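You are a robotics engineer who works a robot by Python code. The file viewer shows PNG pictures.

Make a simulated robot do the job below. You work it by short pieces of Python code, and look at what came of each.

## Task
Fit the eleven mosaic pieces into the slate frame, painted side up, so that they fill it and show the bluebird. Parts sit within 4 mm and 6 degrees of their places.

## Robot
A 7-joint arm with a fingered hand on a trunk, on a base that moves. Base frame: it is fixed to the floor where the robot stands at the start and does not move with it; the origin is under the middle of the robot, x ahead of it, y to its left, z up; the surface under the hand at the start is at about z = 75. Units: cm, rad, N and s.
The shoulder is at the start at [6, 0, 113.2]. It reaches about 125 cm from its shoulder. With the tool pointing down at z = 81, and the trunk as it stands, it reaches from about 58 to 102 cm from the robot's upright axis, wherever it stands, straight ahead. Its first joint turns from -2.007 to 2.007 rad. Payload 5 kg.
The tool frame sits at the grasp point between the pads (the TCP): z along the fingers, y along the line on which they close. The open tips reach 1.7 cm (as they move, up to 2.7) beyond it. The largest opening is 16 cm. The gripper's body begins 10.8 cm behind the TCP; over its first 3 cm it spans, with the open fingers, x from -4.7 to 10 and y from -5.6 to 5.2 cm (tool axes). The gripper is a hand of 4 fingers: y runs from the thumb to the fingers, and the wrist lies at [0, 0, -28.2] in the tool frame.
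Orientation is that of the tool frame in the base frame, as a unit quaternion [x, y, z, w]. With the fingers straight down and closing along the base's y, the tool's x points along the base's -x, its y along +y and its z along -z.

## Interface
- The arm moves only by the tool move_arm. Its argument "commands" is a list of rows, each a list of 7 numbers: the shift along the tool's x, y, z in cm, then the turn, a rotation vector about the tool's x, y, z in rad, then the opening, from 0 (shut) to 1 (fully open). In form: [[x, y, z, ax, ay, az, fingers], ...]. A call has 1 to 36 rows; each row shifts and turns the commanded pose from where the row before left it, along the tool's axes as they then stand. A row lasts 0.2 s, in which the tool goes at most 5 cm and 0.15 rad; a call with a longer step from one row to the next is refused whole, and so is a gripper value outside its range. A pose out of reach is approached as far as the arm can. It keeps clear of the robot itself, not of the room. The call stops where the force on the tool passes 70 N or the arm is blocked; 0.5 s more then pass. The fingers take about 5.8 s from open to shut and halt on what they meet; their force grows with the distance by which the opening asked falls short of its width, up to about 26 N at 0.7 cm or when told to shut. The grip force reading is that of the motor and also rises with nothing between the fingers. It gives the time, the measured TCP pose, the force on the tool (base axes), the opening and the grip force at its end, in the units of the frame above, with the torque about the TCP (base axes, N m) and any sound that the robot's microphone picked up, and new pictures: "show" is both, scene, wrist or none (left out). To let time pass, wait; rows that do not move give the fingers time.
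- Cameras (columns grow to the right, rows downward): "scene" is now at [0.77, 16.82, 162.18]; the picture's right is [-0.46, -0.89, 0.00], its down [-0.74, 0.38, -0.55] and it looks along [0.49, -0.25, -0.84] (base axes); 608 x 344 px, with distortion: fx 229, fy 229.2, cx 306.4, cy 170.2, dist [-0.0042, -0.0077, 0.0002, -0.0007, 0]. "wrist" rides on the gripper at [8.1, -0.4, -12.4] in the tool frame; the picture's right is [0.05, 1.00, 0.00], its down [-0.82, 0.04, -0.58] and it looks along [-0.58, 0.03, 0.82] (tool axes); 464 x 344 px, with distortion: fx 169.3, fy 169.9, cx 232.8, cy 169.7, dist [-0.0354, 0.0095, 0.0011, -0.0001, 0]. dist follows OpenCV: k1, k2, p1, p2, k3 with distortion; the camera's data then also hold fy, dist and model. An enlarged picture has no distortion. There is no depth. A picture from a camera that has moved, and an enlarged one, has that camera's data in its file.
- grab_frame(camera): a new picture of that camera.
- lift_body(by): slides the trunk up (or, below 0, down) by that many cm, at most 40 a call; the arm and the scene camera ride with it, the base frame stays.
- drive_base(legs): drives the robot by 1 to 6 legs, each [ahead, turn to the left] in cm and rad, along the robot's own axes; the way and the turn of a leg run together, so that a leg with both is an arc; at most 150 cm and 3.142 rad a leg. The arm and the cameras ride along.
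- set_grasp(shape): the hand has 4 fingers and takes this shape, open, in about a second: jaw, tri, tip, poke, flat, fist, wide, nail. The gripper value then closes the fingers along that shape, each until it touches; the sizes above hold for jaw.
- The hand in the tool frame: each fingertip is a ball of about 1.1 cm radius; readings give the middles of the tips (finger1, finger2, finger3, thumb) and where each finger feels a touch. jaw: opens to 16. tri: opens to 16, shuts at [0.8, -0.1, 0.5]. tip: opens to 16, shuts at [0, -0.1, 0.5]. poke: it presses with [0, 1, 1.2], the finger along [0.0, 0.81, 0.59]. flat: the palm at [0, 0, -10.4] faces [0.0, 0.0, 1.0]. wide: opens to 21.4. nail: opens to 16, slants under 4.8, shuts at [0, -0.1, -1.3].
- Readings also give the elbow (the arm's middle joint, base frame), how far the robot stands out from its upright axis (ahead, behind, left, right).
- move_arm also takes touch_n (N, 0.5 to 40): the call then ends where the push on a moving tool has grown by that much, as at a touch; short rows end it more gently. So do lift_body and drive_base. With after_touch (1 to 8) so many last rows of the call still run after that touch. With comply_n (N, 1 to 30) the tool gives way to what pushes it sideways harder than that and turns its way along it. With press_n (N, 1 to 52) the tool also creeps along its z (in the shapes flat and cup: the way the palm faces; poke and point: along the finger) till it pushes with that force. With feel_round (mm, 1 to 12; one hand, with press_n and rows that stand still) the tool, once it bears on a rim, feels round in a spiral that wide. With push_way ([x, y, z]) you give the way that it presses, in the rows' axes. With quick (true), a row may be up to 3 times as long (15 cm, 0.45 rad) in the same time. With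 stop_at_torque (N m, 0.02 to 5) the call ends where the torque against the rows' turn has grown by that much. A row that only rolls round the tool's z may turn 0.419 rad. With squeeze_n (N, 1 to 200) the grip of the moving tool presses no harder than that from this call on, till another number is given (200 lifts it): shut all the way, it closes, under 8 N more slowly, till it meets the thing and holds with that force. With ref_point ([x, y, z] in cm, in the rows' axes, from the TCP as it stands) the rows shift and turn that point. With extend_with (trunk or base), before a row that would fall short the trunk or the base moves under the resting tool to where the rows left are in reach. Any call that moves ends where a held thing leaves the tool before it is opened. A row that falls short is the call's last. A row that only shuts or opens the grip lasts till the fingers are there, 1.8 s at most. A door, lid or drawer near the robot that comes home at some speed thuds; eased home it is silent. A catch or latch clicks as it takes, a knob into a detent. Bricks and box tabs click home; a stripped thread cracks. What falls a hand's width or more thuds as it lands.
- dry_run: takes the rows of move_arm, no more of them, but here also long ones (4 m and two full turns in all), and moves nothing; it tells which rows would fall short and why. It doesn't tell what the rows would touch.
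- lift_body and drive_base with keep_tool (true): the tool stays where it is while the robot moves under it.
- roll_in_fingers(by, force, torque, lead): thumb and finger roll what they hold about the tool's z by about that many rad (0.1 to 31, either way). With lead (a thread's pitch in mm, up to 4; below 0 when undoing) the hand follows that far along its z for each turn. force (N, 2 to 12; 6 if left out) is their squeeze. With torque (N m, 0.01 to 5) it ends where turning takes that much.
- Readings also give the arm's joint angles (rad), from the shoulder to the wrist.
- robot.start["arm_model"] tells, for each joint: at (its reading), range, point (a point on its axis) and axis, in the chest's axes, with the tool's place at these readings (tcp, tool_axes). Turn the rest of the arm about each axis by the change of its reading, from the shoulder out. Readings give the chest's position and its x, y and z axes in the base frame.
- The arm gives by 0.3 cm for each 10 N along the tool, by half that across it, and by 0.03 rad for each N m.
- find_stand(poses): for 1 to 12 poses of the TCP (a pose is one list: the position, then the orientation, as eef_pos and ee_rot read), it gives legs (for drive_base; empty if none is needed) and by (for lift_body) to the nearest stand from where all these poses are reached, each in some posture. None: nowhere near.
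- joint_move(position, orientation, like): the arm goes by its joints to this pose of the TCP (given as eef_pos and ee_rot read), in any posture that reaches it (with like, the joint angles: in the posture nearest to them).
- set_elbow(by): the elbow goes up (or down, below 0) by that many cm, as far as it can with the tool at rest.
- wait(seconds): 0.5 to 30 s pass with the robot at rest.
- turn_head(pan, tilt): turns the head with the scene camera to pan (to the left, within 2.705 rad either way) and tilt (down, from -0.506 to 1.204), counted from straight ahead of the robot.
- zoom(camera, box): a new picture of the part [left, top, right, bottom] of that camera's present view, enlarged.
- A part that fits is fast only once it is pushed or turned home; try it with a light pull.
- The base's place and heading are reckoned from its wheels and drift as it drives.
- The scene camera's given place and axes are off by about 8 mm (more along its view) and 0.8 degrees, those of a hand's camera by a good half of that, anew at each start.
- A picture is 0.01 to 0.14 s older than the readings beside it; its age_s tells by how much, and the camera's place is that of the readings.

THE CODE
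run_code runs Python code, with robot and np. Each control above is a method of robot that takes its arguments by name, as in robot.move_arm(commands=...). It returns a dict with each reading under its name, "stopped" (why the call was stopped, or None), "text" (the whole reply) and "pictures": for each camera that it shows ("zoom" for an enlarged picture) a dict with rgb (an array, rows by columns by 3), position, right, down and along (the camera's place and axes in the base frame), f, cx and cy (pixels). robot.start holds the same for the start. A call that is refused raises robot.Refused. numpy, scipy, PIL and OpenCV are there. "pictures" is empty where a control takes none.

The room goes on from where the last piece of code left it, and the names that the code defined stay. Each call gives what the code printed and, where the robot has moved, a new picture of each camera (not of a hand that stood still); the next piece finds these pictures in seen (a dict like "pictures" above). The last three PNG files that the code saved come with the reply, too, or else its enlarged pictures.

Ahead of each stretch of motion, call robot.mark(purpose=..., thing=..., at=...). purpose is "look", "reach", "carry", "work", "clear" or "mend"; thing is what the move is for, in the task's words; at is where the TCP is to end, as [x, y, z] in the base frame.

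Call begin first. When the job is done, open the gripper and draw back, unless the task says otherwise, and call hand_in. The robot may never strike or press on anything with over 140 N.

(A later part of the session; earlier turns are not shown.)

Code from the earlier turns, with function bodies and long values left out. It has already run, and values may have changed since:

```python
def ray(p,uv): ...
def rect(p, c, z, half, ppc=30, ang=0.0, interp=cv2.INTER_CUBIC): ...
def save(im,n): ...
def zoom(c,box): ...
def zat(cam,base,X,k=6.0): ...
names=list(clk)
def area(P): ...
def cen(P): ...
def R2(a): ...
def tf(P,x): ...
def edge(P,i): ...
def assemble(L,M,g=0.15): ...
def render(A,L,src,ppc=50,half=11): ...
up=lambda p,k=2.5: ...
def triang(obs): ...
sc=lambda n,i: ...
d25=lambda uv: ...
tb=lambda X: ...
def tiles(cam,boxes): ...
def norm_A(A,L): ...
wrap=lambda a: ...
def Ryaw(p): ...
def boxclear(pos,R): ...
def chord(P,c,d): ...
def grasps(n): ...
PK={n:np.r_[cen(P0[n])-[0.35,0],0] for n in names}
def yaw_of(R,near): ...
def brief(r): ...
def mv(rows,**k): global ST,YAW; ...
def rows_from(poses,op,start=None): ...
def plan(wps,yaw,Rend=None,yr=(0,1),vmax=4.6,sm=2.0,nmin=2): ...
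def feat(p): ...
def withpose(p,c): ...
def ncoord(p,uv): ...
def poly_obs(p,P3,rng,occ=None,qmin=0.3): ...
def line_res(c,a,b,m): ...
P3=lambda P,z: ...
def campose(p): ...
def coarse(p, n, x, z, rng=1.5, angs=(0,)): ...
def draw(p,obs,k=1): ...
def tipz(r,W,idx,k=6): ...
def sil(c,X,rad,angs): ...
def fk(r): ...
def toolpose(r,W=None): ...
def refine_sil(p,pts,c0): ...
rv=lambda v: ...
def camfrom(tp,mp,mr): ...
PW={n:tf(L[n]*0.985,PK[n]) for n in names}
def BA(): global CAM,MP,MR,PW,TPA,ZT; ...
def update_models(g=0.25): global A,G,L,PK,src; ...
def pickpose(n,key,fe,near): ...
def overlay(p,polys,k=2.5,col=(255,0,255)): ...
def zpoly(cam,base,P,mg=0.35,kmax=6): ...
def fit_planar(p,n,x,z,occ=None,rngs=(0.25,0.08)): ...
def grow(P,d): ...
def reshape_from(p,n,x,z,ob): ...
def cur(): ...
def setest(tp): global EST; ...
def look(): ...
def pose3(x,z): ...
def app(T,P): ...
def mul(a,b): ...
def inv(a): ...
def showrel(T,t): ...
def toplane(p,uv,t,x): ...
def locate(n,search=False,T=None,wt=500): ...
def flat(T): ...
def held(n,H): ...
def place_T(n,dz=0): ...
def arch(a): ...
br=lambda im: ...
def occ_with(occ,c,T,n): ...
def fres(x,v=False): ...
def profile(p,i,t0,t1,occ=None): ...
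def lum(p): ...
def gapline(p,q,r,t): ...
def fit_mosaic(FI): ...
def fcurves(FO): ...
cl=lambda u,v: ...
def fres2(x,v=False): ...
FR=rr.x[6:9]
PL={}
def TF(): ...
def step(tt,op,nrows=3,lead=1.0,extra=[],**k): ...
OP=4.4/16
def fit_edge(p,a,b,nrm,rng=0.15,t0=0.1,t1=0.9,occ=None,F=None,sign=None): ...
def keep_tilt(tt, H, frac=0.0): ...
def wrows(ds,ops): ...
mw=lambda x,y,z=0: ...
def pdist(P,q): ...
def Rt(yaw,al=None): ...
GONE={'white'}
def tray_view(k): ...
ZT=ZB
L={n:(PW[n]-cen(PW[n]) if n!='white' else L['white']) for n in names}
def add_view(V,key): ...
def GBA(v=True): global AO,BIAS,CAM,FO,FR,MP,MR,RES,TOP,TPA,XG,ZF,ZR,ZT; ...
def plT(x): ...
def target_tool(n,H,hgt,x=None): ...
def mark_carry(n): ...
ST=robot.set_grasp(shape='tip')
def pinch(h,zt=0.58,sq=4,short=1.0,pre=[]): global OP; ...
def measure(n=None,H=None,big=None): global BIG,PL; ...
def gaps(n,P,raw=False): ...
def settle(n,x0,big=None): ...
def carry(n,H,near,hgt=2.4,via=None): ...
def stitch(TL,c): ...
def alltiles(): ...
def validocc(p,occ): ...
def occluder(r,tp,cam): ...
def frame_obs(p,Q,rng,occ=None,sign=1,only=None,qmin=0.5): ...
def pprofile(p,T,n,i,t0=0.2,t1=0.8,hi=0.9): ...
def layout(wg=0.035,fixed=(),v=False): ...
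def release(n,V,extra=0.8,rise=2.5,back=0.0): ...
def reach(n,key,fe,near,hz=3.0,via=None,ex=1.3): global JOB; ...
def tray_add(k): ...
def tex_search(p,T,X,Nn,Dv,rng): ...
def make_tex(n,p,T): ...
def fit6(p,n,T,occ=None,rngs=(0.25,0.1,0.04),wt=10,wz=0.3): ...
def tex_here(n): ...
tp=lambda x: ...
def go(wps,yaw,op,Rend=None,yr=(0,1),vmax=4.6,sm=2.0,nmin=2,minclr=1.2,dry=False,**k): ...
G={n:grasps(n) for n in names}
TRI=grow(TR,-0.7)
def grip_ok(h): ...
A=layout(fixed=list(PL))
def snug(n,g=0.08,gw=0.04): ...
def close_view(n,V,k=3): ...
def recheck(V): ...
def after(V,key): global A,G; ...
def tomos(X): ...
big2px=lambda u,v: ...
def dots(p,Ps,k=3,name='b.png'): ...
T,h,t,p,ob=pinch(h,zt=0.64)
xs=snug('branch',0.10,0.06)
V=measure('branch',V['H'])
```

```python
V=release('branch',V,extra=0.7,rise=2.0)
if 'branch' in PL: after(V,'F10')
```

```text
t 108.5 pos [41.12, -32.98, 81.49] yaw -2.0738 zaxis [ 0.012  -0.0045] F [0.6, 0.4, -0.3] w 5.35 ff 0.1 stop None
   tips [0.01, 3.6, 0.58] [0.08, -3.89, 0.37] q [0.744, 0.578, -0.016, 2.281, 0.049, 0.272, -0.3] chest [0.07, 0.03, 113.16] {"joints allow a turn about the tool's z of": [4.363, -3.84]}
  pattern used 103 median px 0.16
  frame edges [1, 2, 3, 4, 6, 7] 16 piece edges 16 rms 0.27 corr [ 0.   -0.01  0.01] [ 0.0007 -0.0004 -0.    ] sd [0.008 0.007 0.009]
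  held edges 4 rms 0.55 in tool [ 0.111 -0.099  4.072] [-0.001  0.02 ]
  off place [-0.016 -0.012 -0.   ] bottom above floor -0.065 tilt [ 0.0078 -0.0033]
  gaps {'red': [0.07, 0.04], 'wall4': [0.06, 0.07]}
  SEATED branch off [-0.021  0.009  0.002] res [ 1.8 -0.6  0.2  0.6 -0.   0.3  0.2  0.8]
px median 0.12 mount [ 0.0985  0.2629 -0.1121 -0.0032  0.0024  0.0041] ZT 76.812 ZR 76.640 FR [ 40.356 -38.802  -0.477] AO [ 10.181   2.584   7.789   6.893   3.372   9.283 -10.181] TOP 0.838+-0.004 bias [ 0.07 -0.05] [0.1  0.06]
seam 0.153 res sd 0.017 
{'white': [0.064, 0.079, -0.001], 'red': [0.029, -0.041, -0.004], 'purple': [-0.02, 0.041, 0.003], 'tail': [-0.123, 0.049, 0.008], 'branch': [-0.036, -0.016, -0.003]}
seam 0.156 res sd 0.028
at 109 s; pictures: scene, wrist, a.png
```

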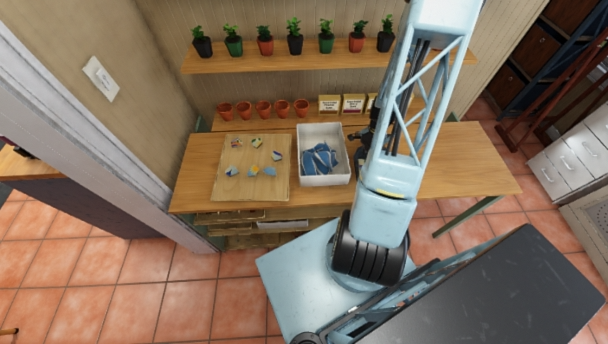

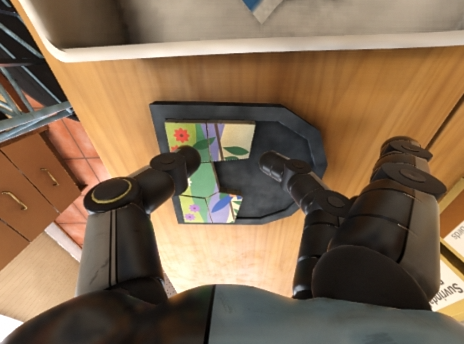

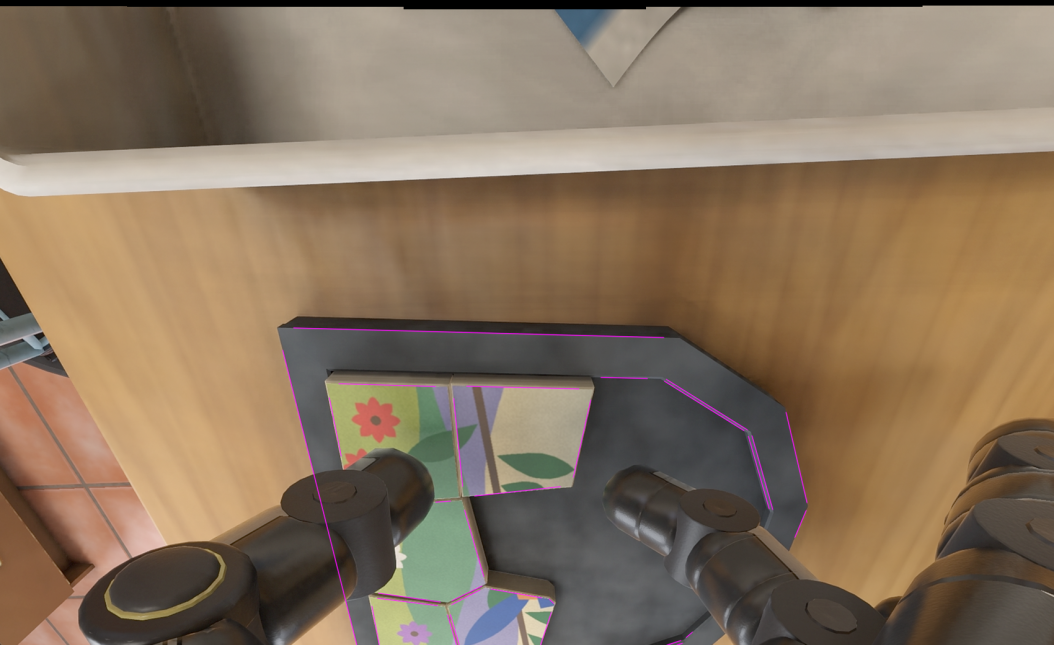

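```python
_grasps=grasps
def grasps(n):
    res=_grasps(n)
    if n=='head':
        P=L[n]; a,b=edge(P,0); c_,d_=edge(P,3); e=(b-a)/np.linalg.norm(b-a)-(d_-c_)/np.linalg.norm(d_-c_); e/=np.linalg.norm(e); d=np.array([-e[1],e[0]])
        off=b@e-0.55; u,v=chord(P,e*off,d)
        res[(0,3)]=dict(an=np.arctan2(d[1],d[0]),c=e*off+d*(u[0]-v[0])/2,w=u[0]+v[0]-2.2,com=off,mg=min(u[4],v[4]),e=(u[1],v[1]),ang=np.degrees(np.arccos(u[3]@d)))
    return res
G['head']=grasps('head'); g=G['head'][(0,3)]; print(g,A['head'])
pp,ps,w=pickpose('head',(0,3),3,0.7); print(pp,ps,w,'place yaw',ps+A['head'][2]+FR[2],tf(g['c'],A['head']))
for sg in (1,-1):
    x=pp+sg*(w/2+1.6)*np.array([-np.sin(ps),np.cos(ps)]); print(-pdist(TRI,x),{k:round(pdist(PW[k],x),1) for k in names if k not in GONE})
```

```text
{'an': -0.927987243568016, 'c': array([0.32650741, 0.26881707]), 'w': 5.085439864114435, 'com': -0.42248281807520993, 'mg': 0.528852345729284, 'e': (0, 3), 'ang': 1.1067269564034392} [2.80189733 5.22036236 2.48015802]
[65.60897684 22.13175424] 0.6357526860560963 5.085439864114435 place yaw 2.6393827387170448 [2.3791257  5.20879267]
3.665450856847596 {'breast': 17.5, 'leafsun': 20.6, 'wing': 22.6, 'head': 1.6, 'sun': 9.9, 'sky': 16.7}
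7.455702956075101 {'breast': 10.6, 'leafsun': 12.4, 'wing': 16.2, 'head': 1.6, 'sun': 7.2, 'sky': 13.1}
at 109 s; pictures: none, as the robot has not moved
```

```python
r=reach('head',(0,3),3,0.64,ex=1.2,via=[[51,-12,90],[65.3,21.5,90]])
T,h,t,p,ob=tray_add('W8'); tex_here('head'); dots(p,[app(T,L['head'])],2.4,'a.png')
```

```text
rows 23 box clearance 3.1
t 113.6 pos [65.4, 22.09, 79.79] yaw 0.6391 zaxis [-0.0107  0.0133] F [-1.1, 0.3, 0.3] w 6.43 ff 0.1 stop None
   tips [-0.07, 4.27, 0.64] [0.0, -4.38, 0.32] q [0.065, 0.848, 0.543, 1.878, -0.7, 0.62, -1.292] chest [0.06, 0.03, 113.17] {"joints allow a turn about the tool's z of": [5.76, -2.094]}
  match 0.97 [-0.05 -0.05 -0.  ]
  tool [65.4  22.11 79.77] piece [65.24 21.87 76.81] res [ 0.1 -1.  -0.   0.2  0.  -0.1  0.  -0.   0.   0.   0.1 -0. ]
  in tool: pos [ 0.27  -0.151  2.957] normal [0.001 0.016] yaw -0.6458
px median 0.12 mount [ 0.0998  0.2609 -0.1119 -0.0031  0.0024  0.0041] ZT 76.810 ZR 76.640 FR [ 40.357 -38.802  -0.477] AO [ 10.181   2.584   7.789   6.894   3.373   9.283 -10.181] TOP 0.837+-0.004 bias [ 0.11 -0.01] [0.1  0.05]
  res {'sun': 0.23, 'head': 0.23}
  match 0.97 [-0.05 -0.05  0.  ]
  tool [65.4  22.11 79.77] piece [65.25 21.87 76.79] res [ 0.3 -1.1  0.   0.1 -0.   0.  -0.  -0.  -0.1  0.2 -0.   0. ]
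  in tool: pos [ 0.266 -0.153  2.973] normal [0.001 0.016] yaw -0.6468
  pattern points 45
at 114 s; pictures: scene, wrist, a.png
```

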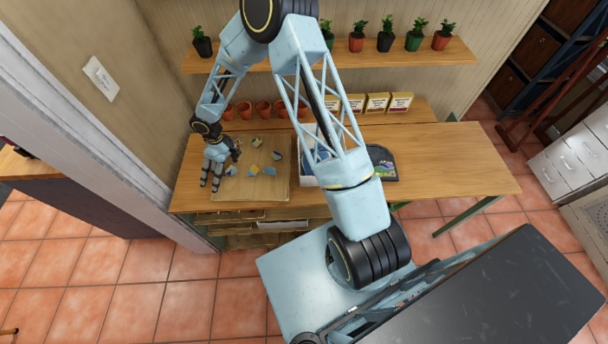

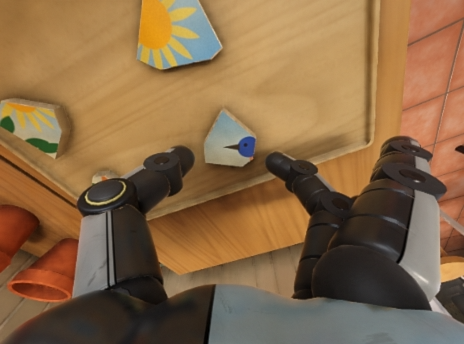

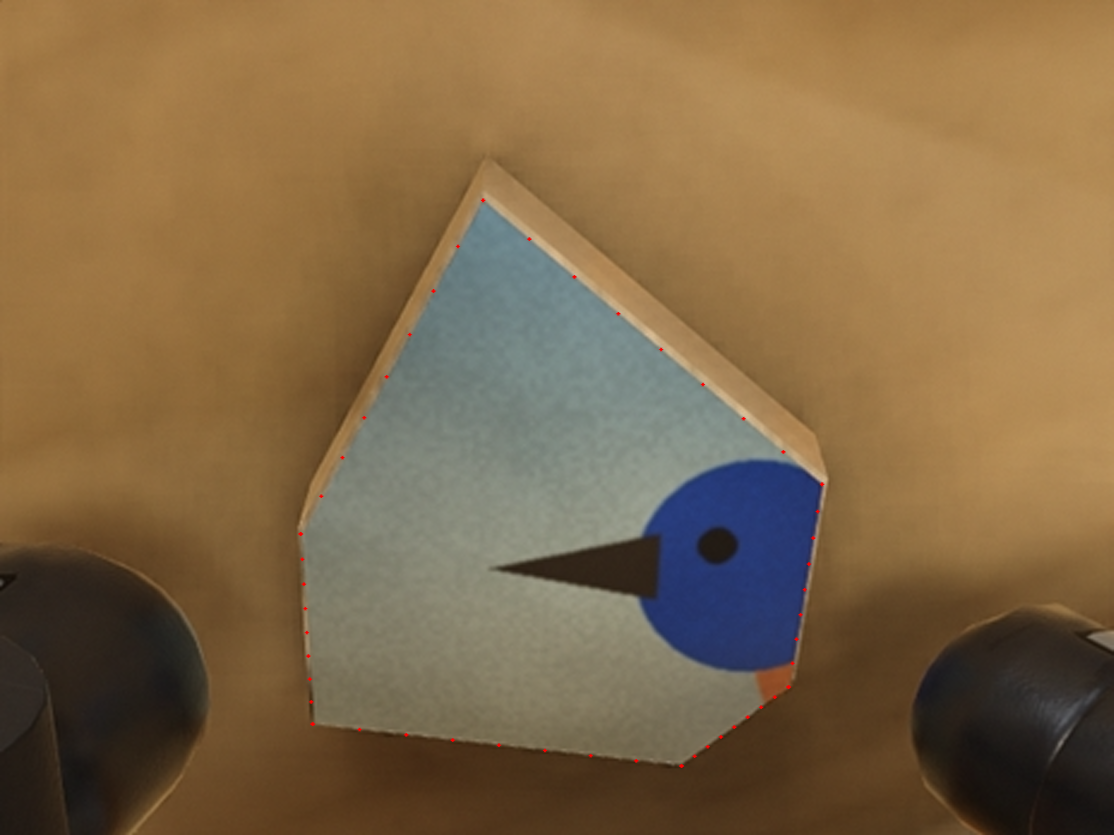

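```python
e_=L['head'][2]-L['head'][1]; L['head'][1]+=0.06*e_/np.linalg.norm(e_); G['head']=grasps('head')
def pinch(h,zt=0.68,sq=4,short=1.0,xo=0.0):
    global OP
    n=JOB['n']; g=G[n][JOB['key']]; o=JOB['op']/16; OP=(JOB['w']-short)/16
    def corr(h):
        gc=app(h,g['c'][None])[0]; dd=h[1]@[np.cos(g['an']),np.sin(g['an']),0]; w=np.array([0,0,-np.arctan(dd[0]/dd[1])]); d=gc-rv(w)@[xo,-0.1,zt]; print('  d',d.round(2),'turn',w.round(3)); return d,w
    d,w=corr(h); d[2]-=0.12
    mv(rows_from([(d*[a,a,b],rv(w*a)) for a,b in((.7,.45),(1,.8),(1,1))],o,(np.zeros(3),np.eye(3))))
    T,h,t,p,ob=held(n,mul(inv((d,rv(w))),h)); d,w=corr(h); assert np.abs(d).max()<0.6
    mv([[*d,0,0,0,o],[0,0,0,0,0,0,OP],[0,0,0,0,0,0,OP],[0,0,0,0,0,0,OP]],squeeze_n=sq)
    out=held(n,(h[0]-d,h[1])); print(ST['fingertips']); return out
T,h,t,p,ob=pinch(h,zt=0.66,xo=-0.05); grip_ok(h)
```

```text
d [-0.06 -0.02  2.31] turn [0.   0.   0.01]
t 114.6 pos [65.55, 22.24, 77.57] yaw 0.6283 zaxis [-0.0062  0.0127] F [0.5, 1.3, 0.4] w 6.43 ff 0.0 stop None
   tips [-0.07, 4.27, 0.64] [0.0, -4.38, 0.32] q [0.044, 0.88, 0.513, 1.871, -0.721, 0.588, -1.267] chest [0.08, 0.04, 113.16] {"joints allow a turn about the tool's z of": [5.76, -2.094]}
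  match 0.94 [ 0.05 -0.    0.  ]
  pattern used 45 median px 0.13
  tool [65.52 22.15 77.55] piece [65.31 21.83 76.93] res [-0.2 -1.   0.4  0.3  0.1  0.2  0.2 -1.2 -0.3  0.1  0.   0.1]
  in tool: pos [ 0.358 -0.142  0.611] normal [-0.009  0.02 ] yaw -0.6393
  d [ 0.03 -0.01 -0.04] turn [0.    0.    0.002]
t 116.6 pos [65.39, 22.25, 77.71] yaw 0.6283 zaxis [-0.0087  0.014 ] F [-0.8, 0.4, 0.1] w 4.76 ff 3.6 stop None
   tips [0.0, 3.46, 0.58] [0.0, -3.69, 0.37] q [0.044, 0.878, 0.515, 1.871, -0.719, 0.59, -1.267] chest [0.08, 0.04, 113.16] {'mean force': [-0.26, 0.39, 0.03], 'touch': [None, [0.03, 2.53, 0.82], None, [0.04, -2.59, 0.79]], "joints allow a turn about the tool's z of": [5.76, -2.094]}
  match 0.91 [-0.15 -0.05  0.  ]
  pattern used 45 median px 0.07
  tool [65.44 22.19 77.61] piece [65.21 21.93 76.83] res [ 0.2 -0.5  0.   0.   0.   0.  -0.   0.   0.   0.1]
  in tool: pos [ 0.347 -0.083  0.781] normal [-0.004  0.016] yaw -0.6360
[[2.96, 10.81, -0.21], [0.0, 3.46, 0.58], [-3.02, 10.75, -0.16], [0.0, -3.69, 0.37]]
Traceback (most recent call last):
  File "code84", line 13, in <module>
    T,h,t,p,ob=pinch(h,zt=0.66,xo=-0.05); grip_ok(h)
                                          ~~~~~~~^^^
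  File "code70", line 3, in grip_ok
    tc=ST.get('touch'); assert tc and tc[1] and tc[3] and h[0][2]<0.76 and abs(h[1][0,2])<0.04,(tc,h)
                               ^^^^^^^^^^^^^^^^^^^^^^^^^^^^^^^^^^^^^^^^^^^^^^^^^^^^^^^^^^^^^^^
AssertionError: ([None, [0.03, 2.53, 0.82], None, [0.04, -2.59, 0.79]], (array([ 0.34653962, -0.08264993,  0.78060907]), array([[-0.80443808, -0.59402368, -0.00390431],
       [-0.59400144,  0.80430179,  0.01615317],
       [-0.00645512,  0.01531339, -0.99986191]])))
at 117 s; pictures: scene, wrist, a.png
```

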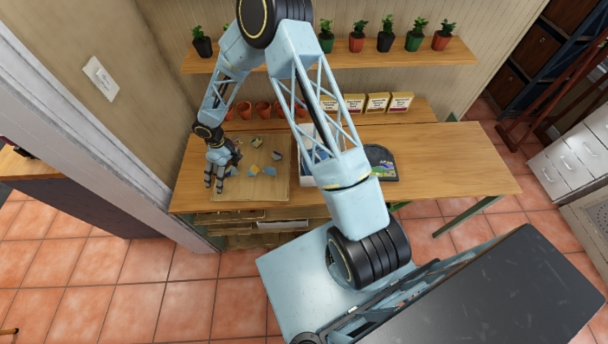

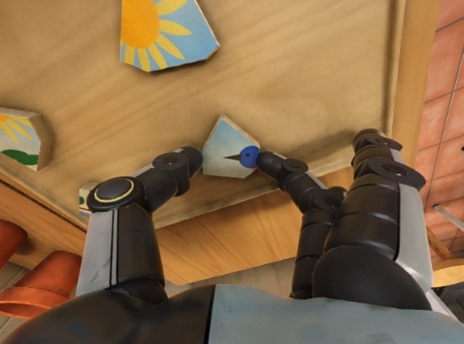

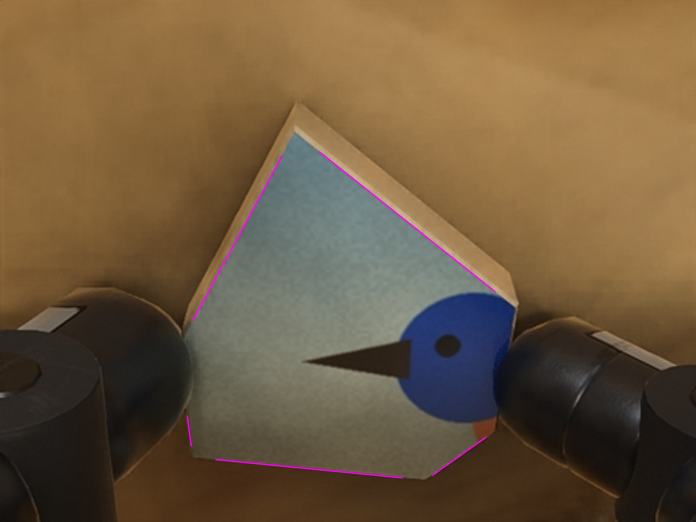

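```python
xs=snug('head',0.10,0.05); A['head']=xs; mark_carry('head')
r=mv(wrows([[0,0,0.4],[0,0,0.8],[0,0,0.8]],[OP*16]*3))
T,h,t,p,ob=held('head',h)
```

```text
snug [-0.054  0.004  0.003] {'branch': [0.12, 0.09], 'wall4': [0.03, 0.06], 'wall5': [0.06, 0.05]}
t 117.7 pos [65.41, 22.03, 79.57] yaw 0.6283 zaxis [-0.0062  0.0127] F [-0.1, 0.4, -1.2] w 4.73 ff 3.8 stop None
   tips [0.0, 3.46, 0.58] [0.0, -3.69, 0.37] q [0.061, 0.848, 0.538, 1.878, -0.7, 0.614, -1.283] chest [0.11, 0.04, 113.16] {'touch': [None, [0.03, 2.52, 0.85], None, [0.02, -2.56, 0.79]], "joints allow a turn about the tool's z of": [5.76, -2.094]}
  match 0.93 [-0.05 -0.05  0.  ]
  pattern used 45 median px 0.05
  tool [65.47 22.05 79.61] piece [65.24 21.79 78.79] res [-0.5  0.   0.1  0.1  0.1  0.  -0.2  0.1  0.   0. ]
  in tool: pos [ 0.343 -0.09   0.814] normal [0.014 0.025] yaw -0.6361
at 118 s; pictures: scene, wrist, a.png
```

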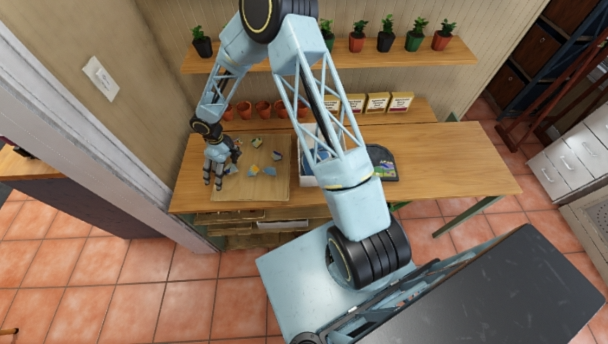

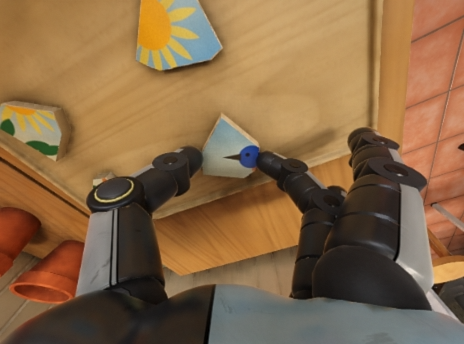

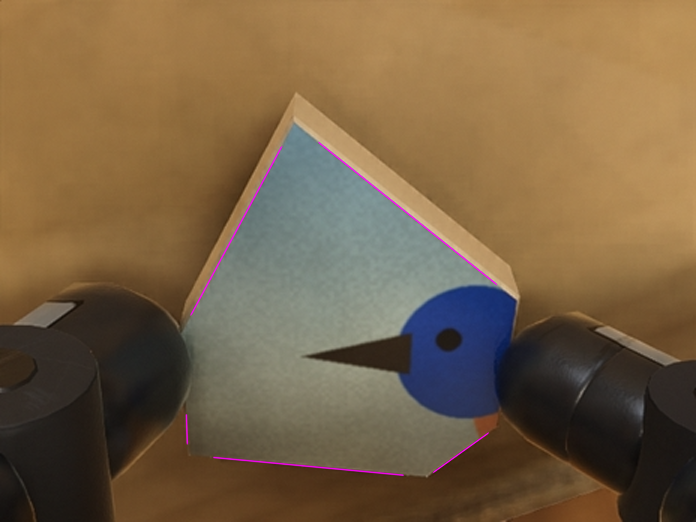

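```python
r=carry('head',h,-3.64,2.2,via=[[65,21,90.5]])
V=measure('head',h)
```

```text
[ 44.85 -35.31  80.49] -3.64038725304686
rows 34 box clearance 2.2
t 125.0 pos [44.62, -35.22, 80.55] yaw -3.6388 zaxis [-0.005  -0.0276] F [0.1, -0.4, -1.1] w 4.73 ff 4.2 stop None
   tips [0.0, 3.46, 0.58] [0.0, -3.69, 0.37] q [0.461, 0.658, -0.309, 2.18, 0.489, 0.353, 0.899] chest [0.06, 0.03, 113.13] {'touch': [None, [0.0, 2.52, 0.85], None, [0.0, -2.61, 0.83]], "joints allow a turn about the tool's z of": [2.793, -5.411]}
  pattern used 41 median px 0.35
  frame edges [0, 1, 3, 4] 14 piece edges 13 rms 0.35 corr [ 0.04 -0.03 -0.07] [ 0.0009 -0.0006  0.0006] sd [0.005 0.008 0.009]
  held edges 5 rms 0.30 in tool [ 0.327 -0.091  0.852] [0.021 0.013]
  off place [-0.131  0.022  0.006] bottom above floor 2.163 tilt [0.0136 0.0128]
  gaps {'branch': [-0.02, -0.07], 'wall4': [0.04, 0.05], 'wall5': [0.13, 0.1]}
at 125 s; pictures: scene, wrist, a.png
```

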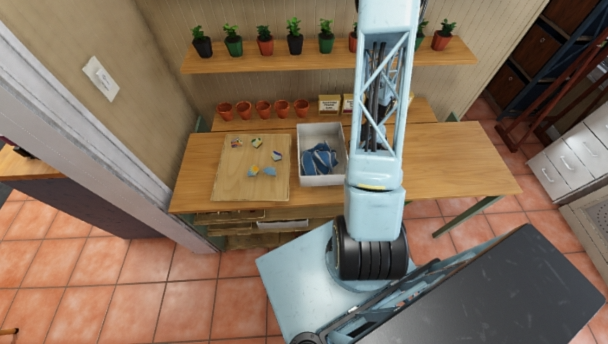

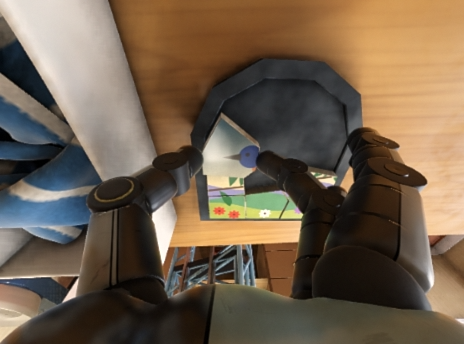

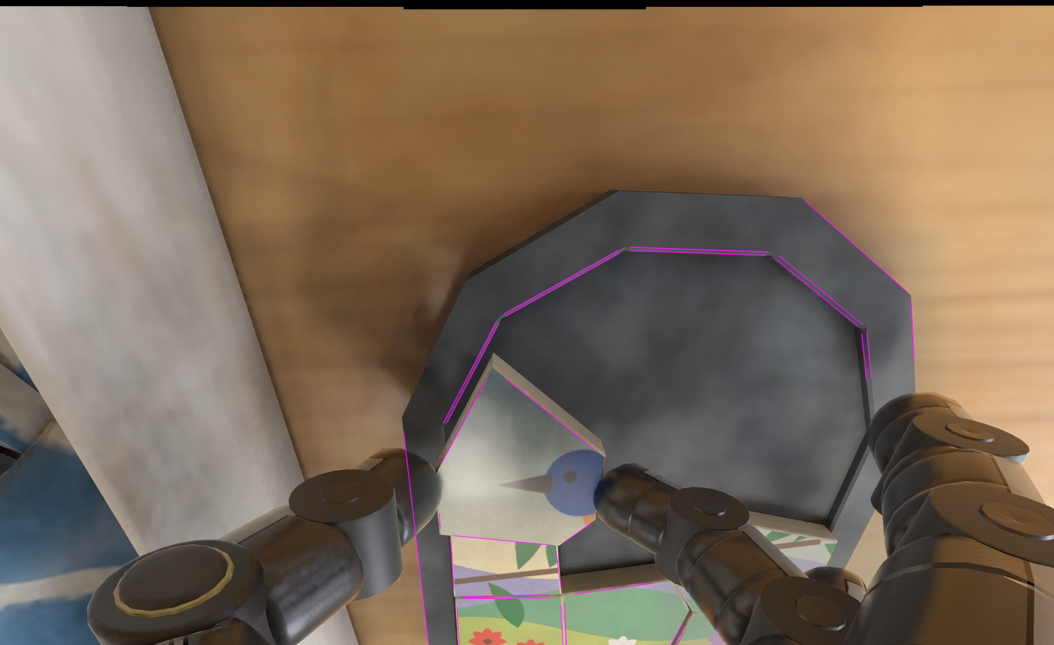

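```python
_fit6=fit6; KS=[1.0]
def fit6(p,n,T,*a,**k):
    T,ob,e=_fit6(p,n,T,*a,**k)
    if T[0][1]<-20: T=(p['position']+(T[0]-p['position'])*(1-0.004),T[1])   # seated pieces read 0.4 % too far at the frame
    return T,ob,e
add_view(V,'F11')
r=step(keep_tilt(target_tool('head',V['H'],1.55,xs+[-0.01,-0.02,0]),V['H'],0.6),OP,2,1.5)
V=measure('head',V['H'])
```

```text
step [ 0.087 -0.091 -0.616] [ 0.003  -0.0108 -0.0063]
t 125.9 pos [44.98, -35.37, 79.89] yaw -3.6471 zaxis [ 0.0061 -0.0243] F [0.1, 0.1, 0.2] w 4.73 ff 4.1 stop None
   tips [0.0, 3.46, 0.58] [0.0, -3.69, 0.37] q [0.487, 0.667, -0.284, 2.18, 0.506, 0.335, 0.885] chest [0.07, 0.0, 113.13] {'touch': [None, [0.03, 2.41, 0.93], None, [-0.02, -2.53, 0.8]], "joints allow a turn about the tool's z of": [2.793, -5.411]}
  pattern used 43 median px 0.46
  frame edges [0, 1, 3, 4] 14 piece edges 12 rms 0.26 corr [-0.06 -0.02  0.01] [-0.     -0.0007 -0.0007] sd [0.005 0.008 0.01 ]
  held edges 5 rms 0.31 in tool [ 0.357 -0.093  0.802] [0.023 0.014]
  off place [ 0.06   0.009 -0.004] bottom above floor 1.619 tilt [0.0059 0.0037]
  gaps {'branch': [0.16, 0.14], 'wall4': [0.02, 0.05], 'wall5': [0.03, 0.03]}
at 126 s; pictures: scene, wrist, a.png
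```

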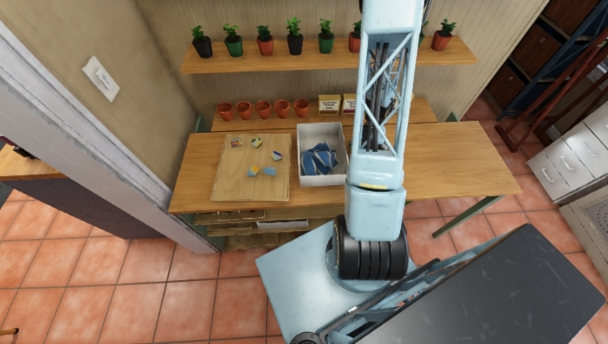

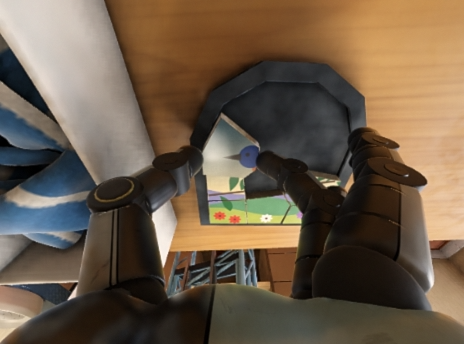

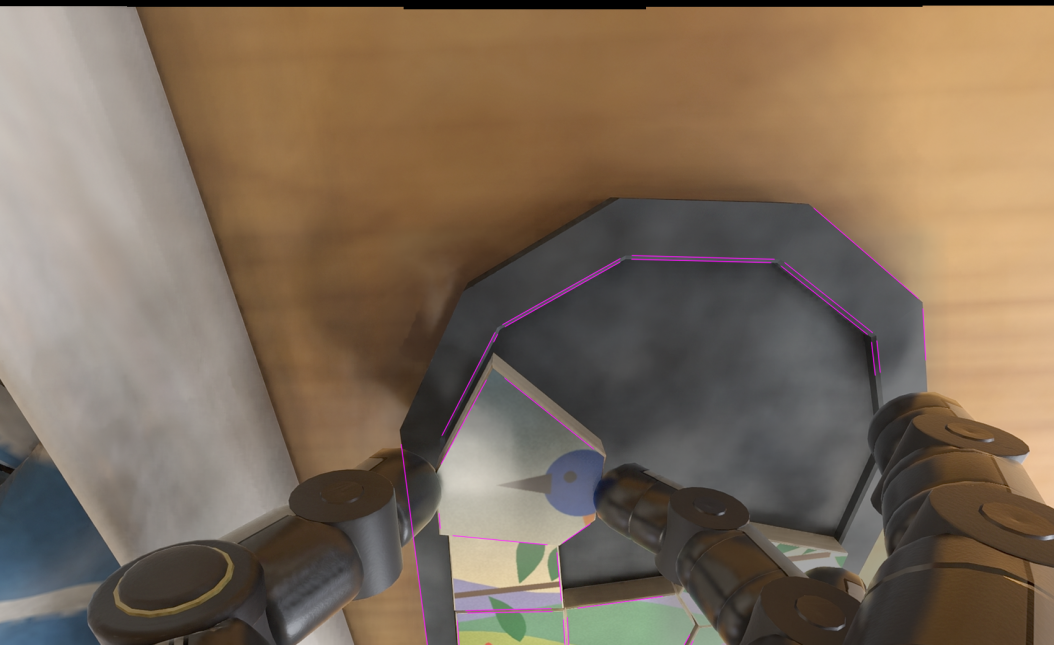

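```python
r=step(keep_tilt(target_tool('head',V['H'],0.25,xs+[0.0,0,0]),V['H']),OP,3,1.0)
V=measure('head',V['H'])
```

```text
step [-0.052  0.019 -1.369] [ 0.     -0.      0.0036]
t 126.9 pos [44.89, -35.35, 78.67] yaw -3.6471 zaxis [ 0.0086 -0.0229] F [-0.2, 0.8, 3.0] w 4.73 ff 4.0 stop None
   tips [0.0, 3.46, 0.58] [0.02, -3.62, 0.41] q [0.508, 0.691, -0.26, 2.175, 0.52, 0.312, 0.871] chest [0.07, 0.02, 113.14] {'touch': [None, [0.07, 2.61, 0.89], None, [-0.42, -3.44, 1.33]], "joints allow a turn about the tool's z of": [2.793, -5.411]}
  pattern used 44 median px 0.43
  frame edges [0, 1, 3, 4, 6] 13 piece edges 12 rms 0.29 corr [-0.02 -0.01 -0.  ] [ 0.     -0.0005 -0.0002] sd [0.004 0.007 0.009]
  held edges 5 rms 0.34 in tool [ 0.358 -0.075  0.799] [0.021 0.019]
  off place [ 0.088 -0.015 -0.005] bottom above floor 0.311 tilt [ 0.003 -0.004]
  gaps {'branch': [0.18, 0.17], 'wall4': [0.03, 0.07], 'wall5': [0.02, 0.03]}
at 127 s; pictures: scene, wrist, a.png
```

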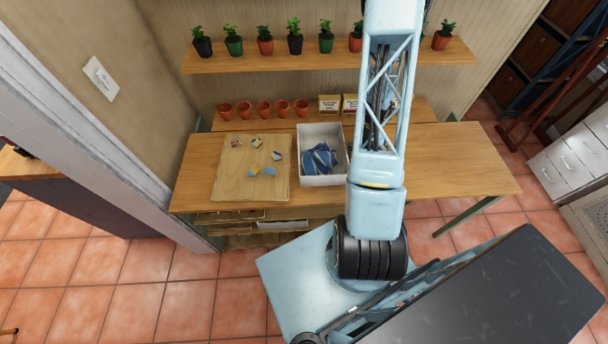

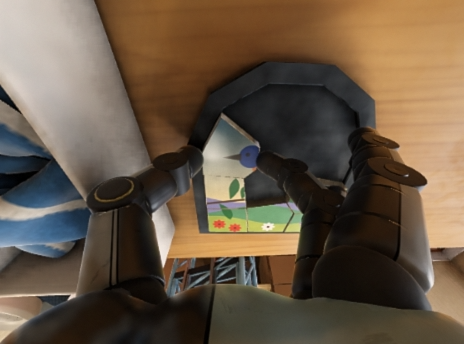

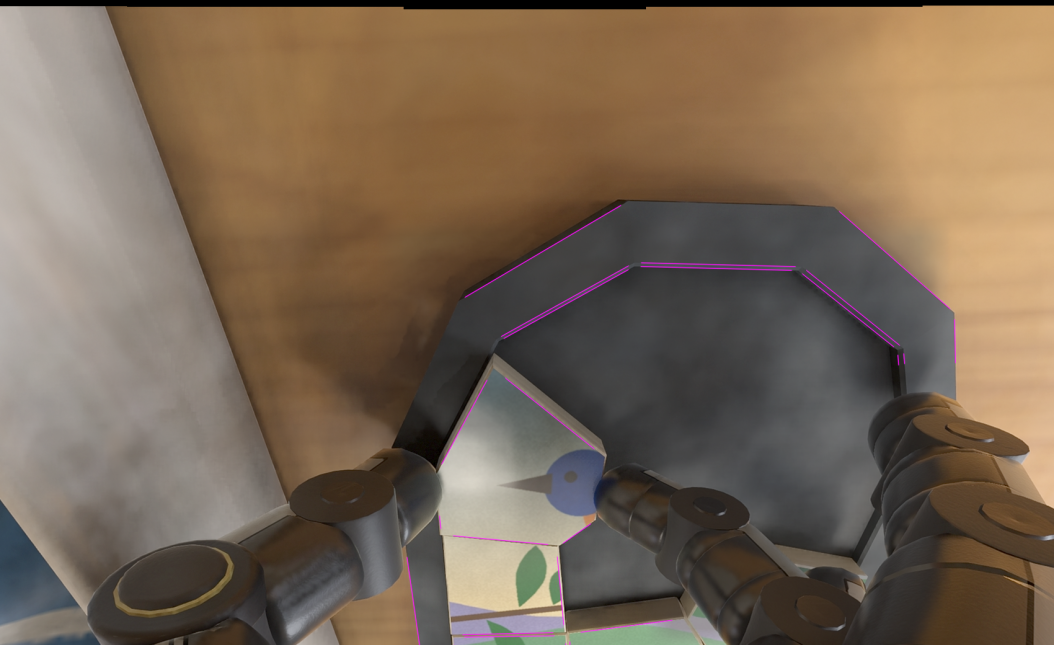

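```python
V=release('head',V,extra=0.5)
if 'head' in PL: after(V,'F12')
```

```text
t 129.3 pos [44.84, -35.31, 80.94] yaw -3.6427 zaxis [ 0.0081 -0.0248] F [-0.7, 0.1, -0.7] w 5.72 ff 0.1 stop None
   tips [0.01, 3.91, 0.66] [-0.03, -4.12, 0.4] q [0.475, 0.646, -0.3, 2.183, 0.496, 0.353, 0.887] chest [0.09, 0.01, 113.13] {"joints allow a turn about the tool's z of": [2.793, -5.411]}
  pattern used 43 median px 0.37
  frame edges [0, 1, 2, 3, 4] 15 piece edges 14 rms 0.23 corr [-0.01 -0.01  0.02] [ 0.0002 -0.0011  0.    ] sd [0.006 0.008 0.01 ]
  held edges 6 rms 0.58 in tool [ 0.335 -0.113  3.457] [0.019 0.025]
  off place [ 0.095 -0.032 -0.005] bottom above floor 0.063 tilt [ 0.0005 -0.0079]
  gaps {'branch': [0.2, 0.19], 'wall4': [0.04, 0.08], 'wall5': [0.03, 0.04]}
  SEATED head off [ 0.06  -0.029 -0.006] res [-0.1 -1.5  0.9  0.3 -0.  -0.5  0.2  0.3 -0.5  0.1  0.4 -0.1]
px median 0.13 mount [ 0.0979  0.2628 -0.1116 -0.0032  0.0024  0.0043] ZT 76.803 ZR 76.649 FR [ 40.353 -38.798  -0.476] AO [ 10.176   2.583   7.784   6.893   3.373   9.28  -10.176] TOP 0.834+-0.004 bias [ 0.08 -0.1 ] [0.09 0.05]
seam 0.148 res sd 0.017 
{'white': [0.062, 0.081, -0.002], 'red': [0.027, -0.04, -0.004], 'purple': [-0.022, 0.04, 0.003], 'tail': [-0.121, 0.048, 0.008], 'branch': [-0.029, 0.009, -0.002], 'head': [-0.008, -0.02, -0.002]}
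seam 0.148 res sd 0.030
at 129 s; pictures: scene, wrist, a.png
```

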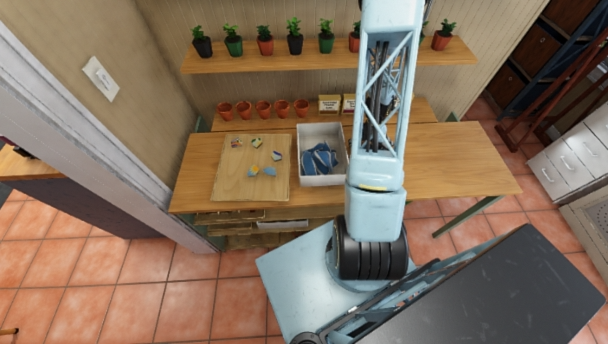

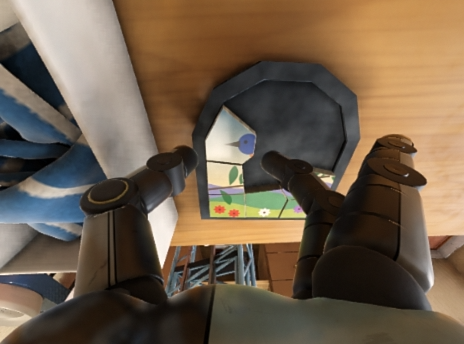

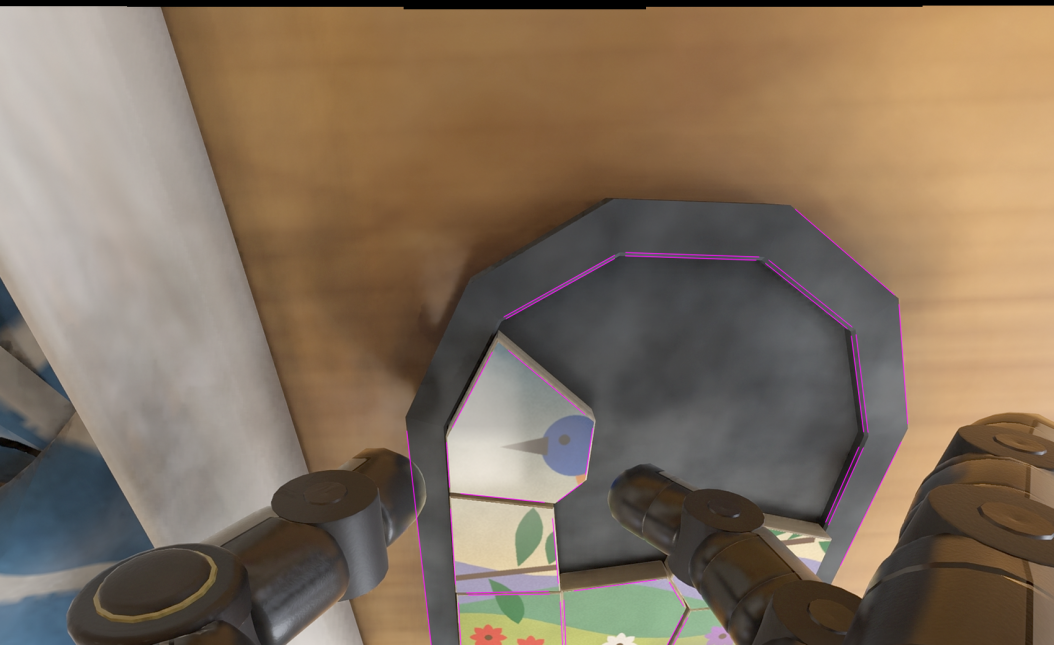

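```python
zs=withpose(zoom('scene',[160,25,360,138.2]),CAM['S']); save(up(zs),'a.png')
```

```text
at 129 s; pictures: a.png
```

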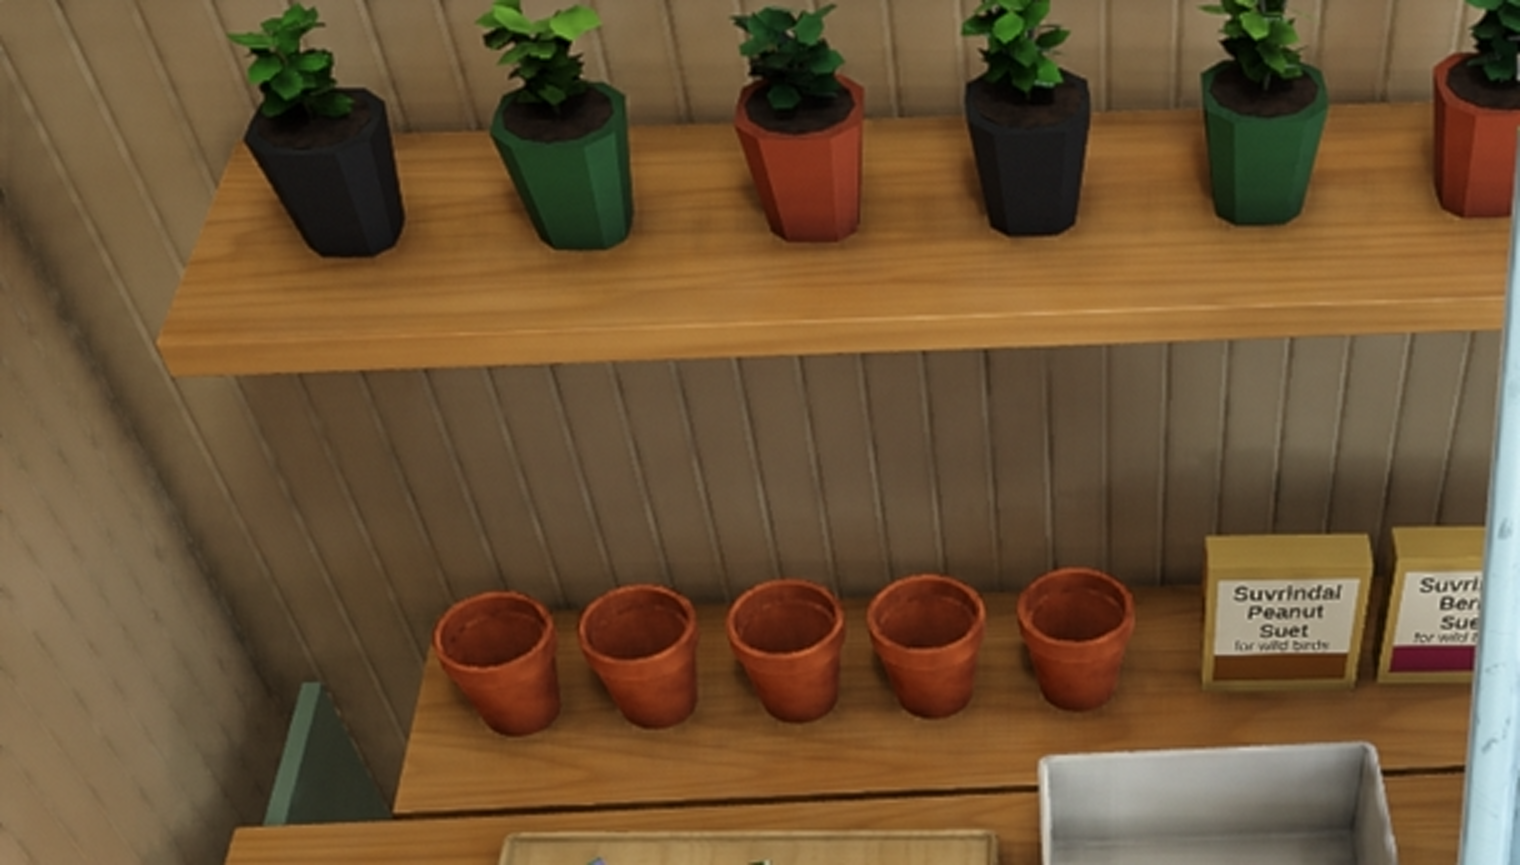

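```python
r=reach('leafsun',(1,4),1,-3.23,ex=1.2)
T,h,t,p,ob=tray_add('W9'); tex_here('leafsun'); dots(p,[app(T,L['leafsun'])],2.4,'a.png')
```

```text
rows 17 box clearance 2.8
t 133.2 pos [75.64, 5.84, 79.92] yaw -3.2256 zaxis [-0.0028 -0.0199] F [0.2, 0.6, -0.4] w 6.01 ff 0.0 stop None
   tips [0.04, 4.02, 0.61] [-0.06, -4.33, 0.51] q [-0.295, 0.862, -0.284, 1.691, 0.33, 0.641, 1.496] chest [0.09, 0.03, 113.07] {"joints allow a turn about the tool's z of": [2.094, -5.585]}
  match 0.64 [-0.   0.1 -0. ]
  tool [75.7   5.85 79.8 ] piece [75.8   5.99 76.89] res [-0.1 -0.  -0.1  0.4  0.6 -0.8 -0.2 -0.2  0.5  0.1]
  in tool: pos [ 0.091 -0.203  2.903] normal [-0.001  0.02 ] yaw -3.0496
px median 0.13 mount [ 0.0959  0.2661 -0.1101 -0.0032  0.0024  0.0043] ZT 76.803 ZR 76.648 FR [ 40.353 -38.799  -0.476] AO [ 10.177   2.583   7.784   6.894   3.374   9.28  -10.177] TOP 0.834+-0.004 bias [ 0.09 -0.1 ] [0.09 0.05]
  res {'leafsun': 0.61, 'breast': 0.08}
  match 0.64 [-0.   0.1  0. ]
  tool [75.7   5.85 79.8 ] piece [75.79  5.98 76.88] res [-0.1 -0.1 -0.1  0.3  0.6 -0.7 -0.3 -0.2  0.5  0.1]
  in tool: pos [ 0.08  -0.2    2.918] normal [-0.001  0.02 ] yaw -3.0498
  pattern points 123
at 133 s; pictures: scene, wrist, a.png
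```

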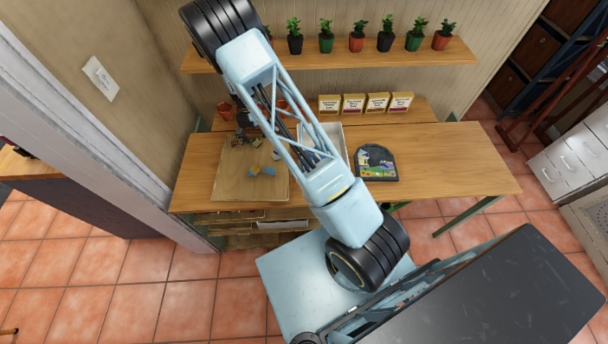

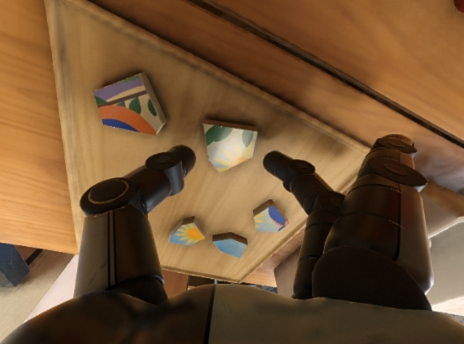

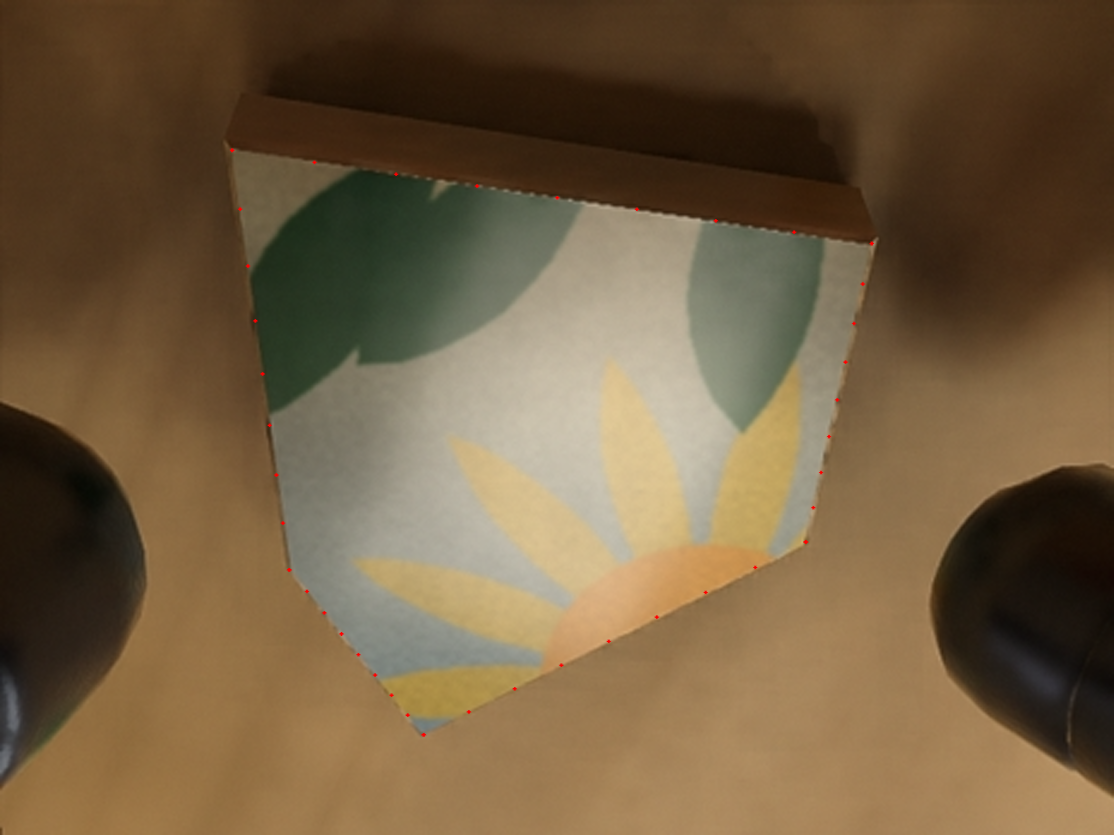

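```python
def pinch(h,zt=0.66,sq=4,short=1.0,xo=0.0):
    global OP
    n=JOB['n']; g=G[n][JOB['key']]; o=JOB['op']/16; OP=(JOB['w']-short)/16
    def corr(h):
        gc=app(h,g['c'][None])[0]; dd=h[1]@[np.cos(g['an']),np.sin(g['an']),0]; w=np.array([0,0,-np.arctan(dd[0]/dd[1])]); d=gc-rv(w)@[xo,-0.1,zt]; print('  d',d.round(2),'turn',w.round(3)); return d,w
    d,w=corr(h)
    mv(rows_from([(d*[a,a,b],rv(w*a)) for a,b in((.7,.45),(1,.8),(1,1))],o,(np.zeros(3),np.eye(3))))
    T,h,t,p,ob=held(n,mul(inv((d,rv(w))),h)); d,w=corr(h); assert np.abs(d).max()<0.6
    d[2]=max(d[2],0); d=d*(np.abs(d)>[0.12,0.15,0.06])
    mv(([[*d,0,0,0,o]] if d.any() else [])+[[0,0,0,0,0,0,OP]]*3,squeeze_n=sq)
    out=held(n,(h[0]-d,h[1])); return out
h=mul(inv(TPA['W9']),pose3(PK['leafsun'],ZT)); print(h[0])
T,h,t,p,ob=pinch(h); grip_ok(h)
xs=snug('leafsun',0.11,0.05); A['leafsun']=xs
mark_carry('leafsun'); r=carry('leafsun',h,-0.56,2.4)
V=measure('leafsun',h)
```

```text
[ 0.07456031 -0.195518    2.94269254]
  d [-0.03  0.08  2.29] turn [ 0.     0.    -0.001]
t 134.1 pos [75.49, 5.59, 77.6] yaw -3.2276 zaxis [-0.0008 -0.018 ] F [-0.3, 1.0, 0.3] w 6.03 ff 0.1 stop None
   tips [0.04, 4.02, 0.61] [-0.06, -4.33, 0.51] q [-0.284, 0.894, -0.272, 1.688, 0.34, 0.609, 1.485] chest [0.08, 0.04, 113.07] {"joints allow a turn about the tool's z of": [2.094, -5.585]}
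  match 0.79 [0.05 0.15 0.  ]
  pattern used 123 median px 0.09
  tool [75.57  5.64 77.59] piece [75.73  6.02 76.89] res [ 0.2  0.2  0.2  0.2  0.1 -0.3 -0.8 -0.4  0.5 -1. ]
  in tool: pos [ 0.13  -0.4    0.698] normal [-0.004  0.022] yaw -3.0509
  d [ 0.03 -0.13  0.04] turn [ 0.     0.    -0.003]
t 135.8 pos [75.52, 5.6, 77.59] yaw -3.2276 zaxis [-0.0009 -0.02  ] F [-0.2, 0.4, 0.2] w 4.42 ff 3.8 stop None
   tips [0.03, 3.32, 0.7] [-0.04, -3.53, 0.42] q [-0.284, 0.894, -0.274, 1.688, 0.34, 0.609, 1.485] chest [0.08, 0.04, 113.07] {'mean force': [-0.11, 0.29, 0.57], 'touch': [None, [0.05, 2.48, 0.91], None, [0.14, -2.52, 0.7]], "joints allow a turn about the tool's z of": [2.094, -5.585]}
  match 0.75 [-0.05 -0.15  0.  ]
  pattern used 117 median px 0.11
  tool [75.59  5.6  77.59] piece [75.72  5.78 76.93] res [ 0.1  0.2 -1.   0.2  0.1 -0.3 -0.3 -0.3  0.5 -1.1]
  in tool: pos [ 0.108 -0.198  0.656] normal [-0.006  0.027] yaw -3.0517
  snug [-0.055 -0.003 -0.004] {'tail': [0.12, 0.17], 'wall1': [0.09, 0.08], 'wall2': [0.01, 0.04]}
[ 39.43 -44.37  80.54] -0.5703239128320292
rows 23 box clearance 3.5
t 141.0 pos [39.46, -44.44, 80.6] yaw -0.5720 zaxis [0.0114 0.0175] F [-0.4, -0.4, 0.2] w 4.36 ff 3.5 stop None
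   tips [0.03, 3.32, 0.7] [-0.04, -3.53, 0.42] q [1.161, 0.686, 0.269, 2.086, -0.368, 0.419, -1.609] chest [0.07, 0.01, 113.1] {'touch': [None, [0.07, 2.31, 0.82], None, [0.09, -2.53, 0.62]], "joints allow a turn about the tool's z of": [5.934, -2.094]}
  pattern used 116 median px 0.29
  frame edges [0, 2, 4, 7] 7 piece edges 27 rms 0.39 corr [ 0.01 -0.   -0.03] [-0.0007  0.0008 -0.0001] sd [0.01  0.007 0.008]
  placed head changed by [-0.027 -0.005 -0.001] edges 4
  held edges 5 rms 1.19 in tool [ 0.093 -0.175  0.702] [0.007 0.021]
  off place [ 0.049 -0.015  0.005] bottom above floor 2.335 tilt [-0.0074  0.0003]
  gaps {'tail': [0.19, 0.21], 'wall1': [0.06, 0.03], 'wall2': [-0.0, 0.01]}
at 141 s; pictures: scene, wrist, a.png
```

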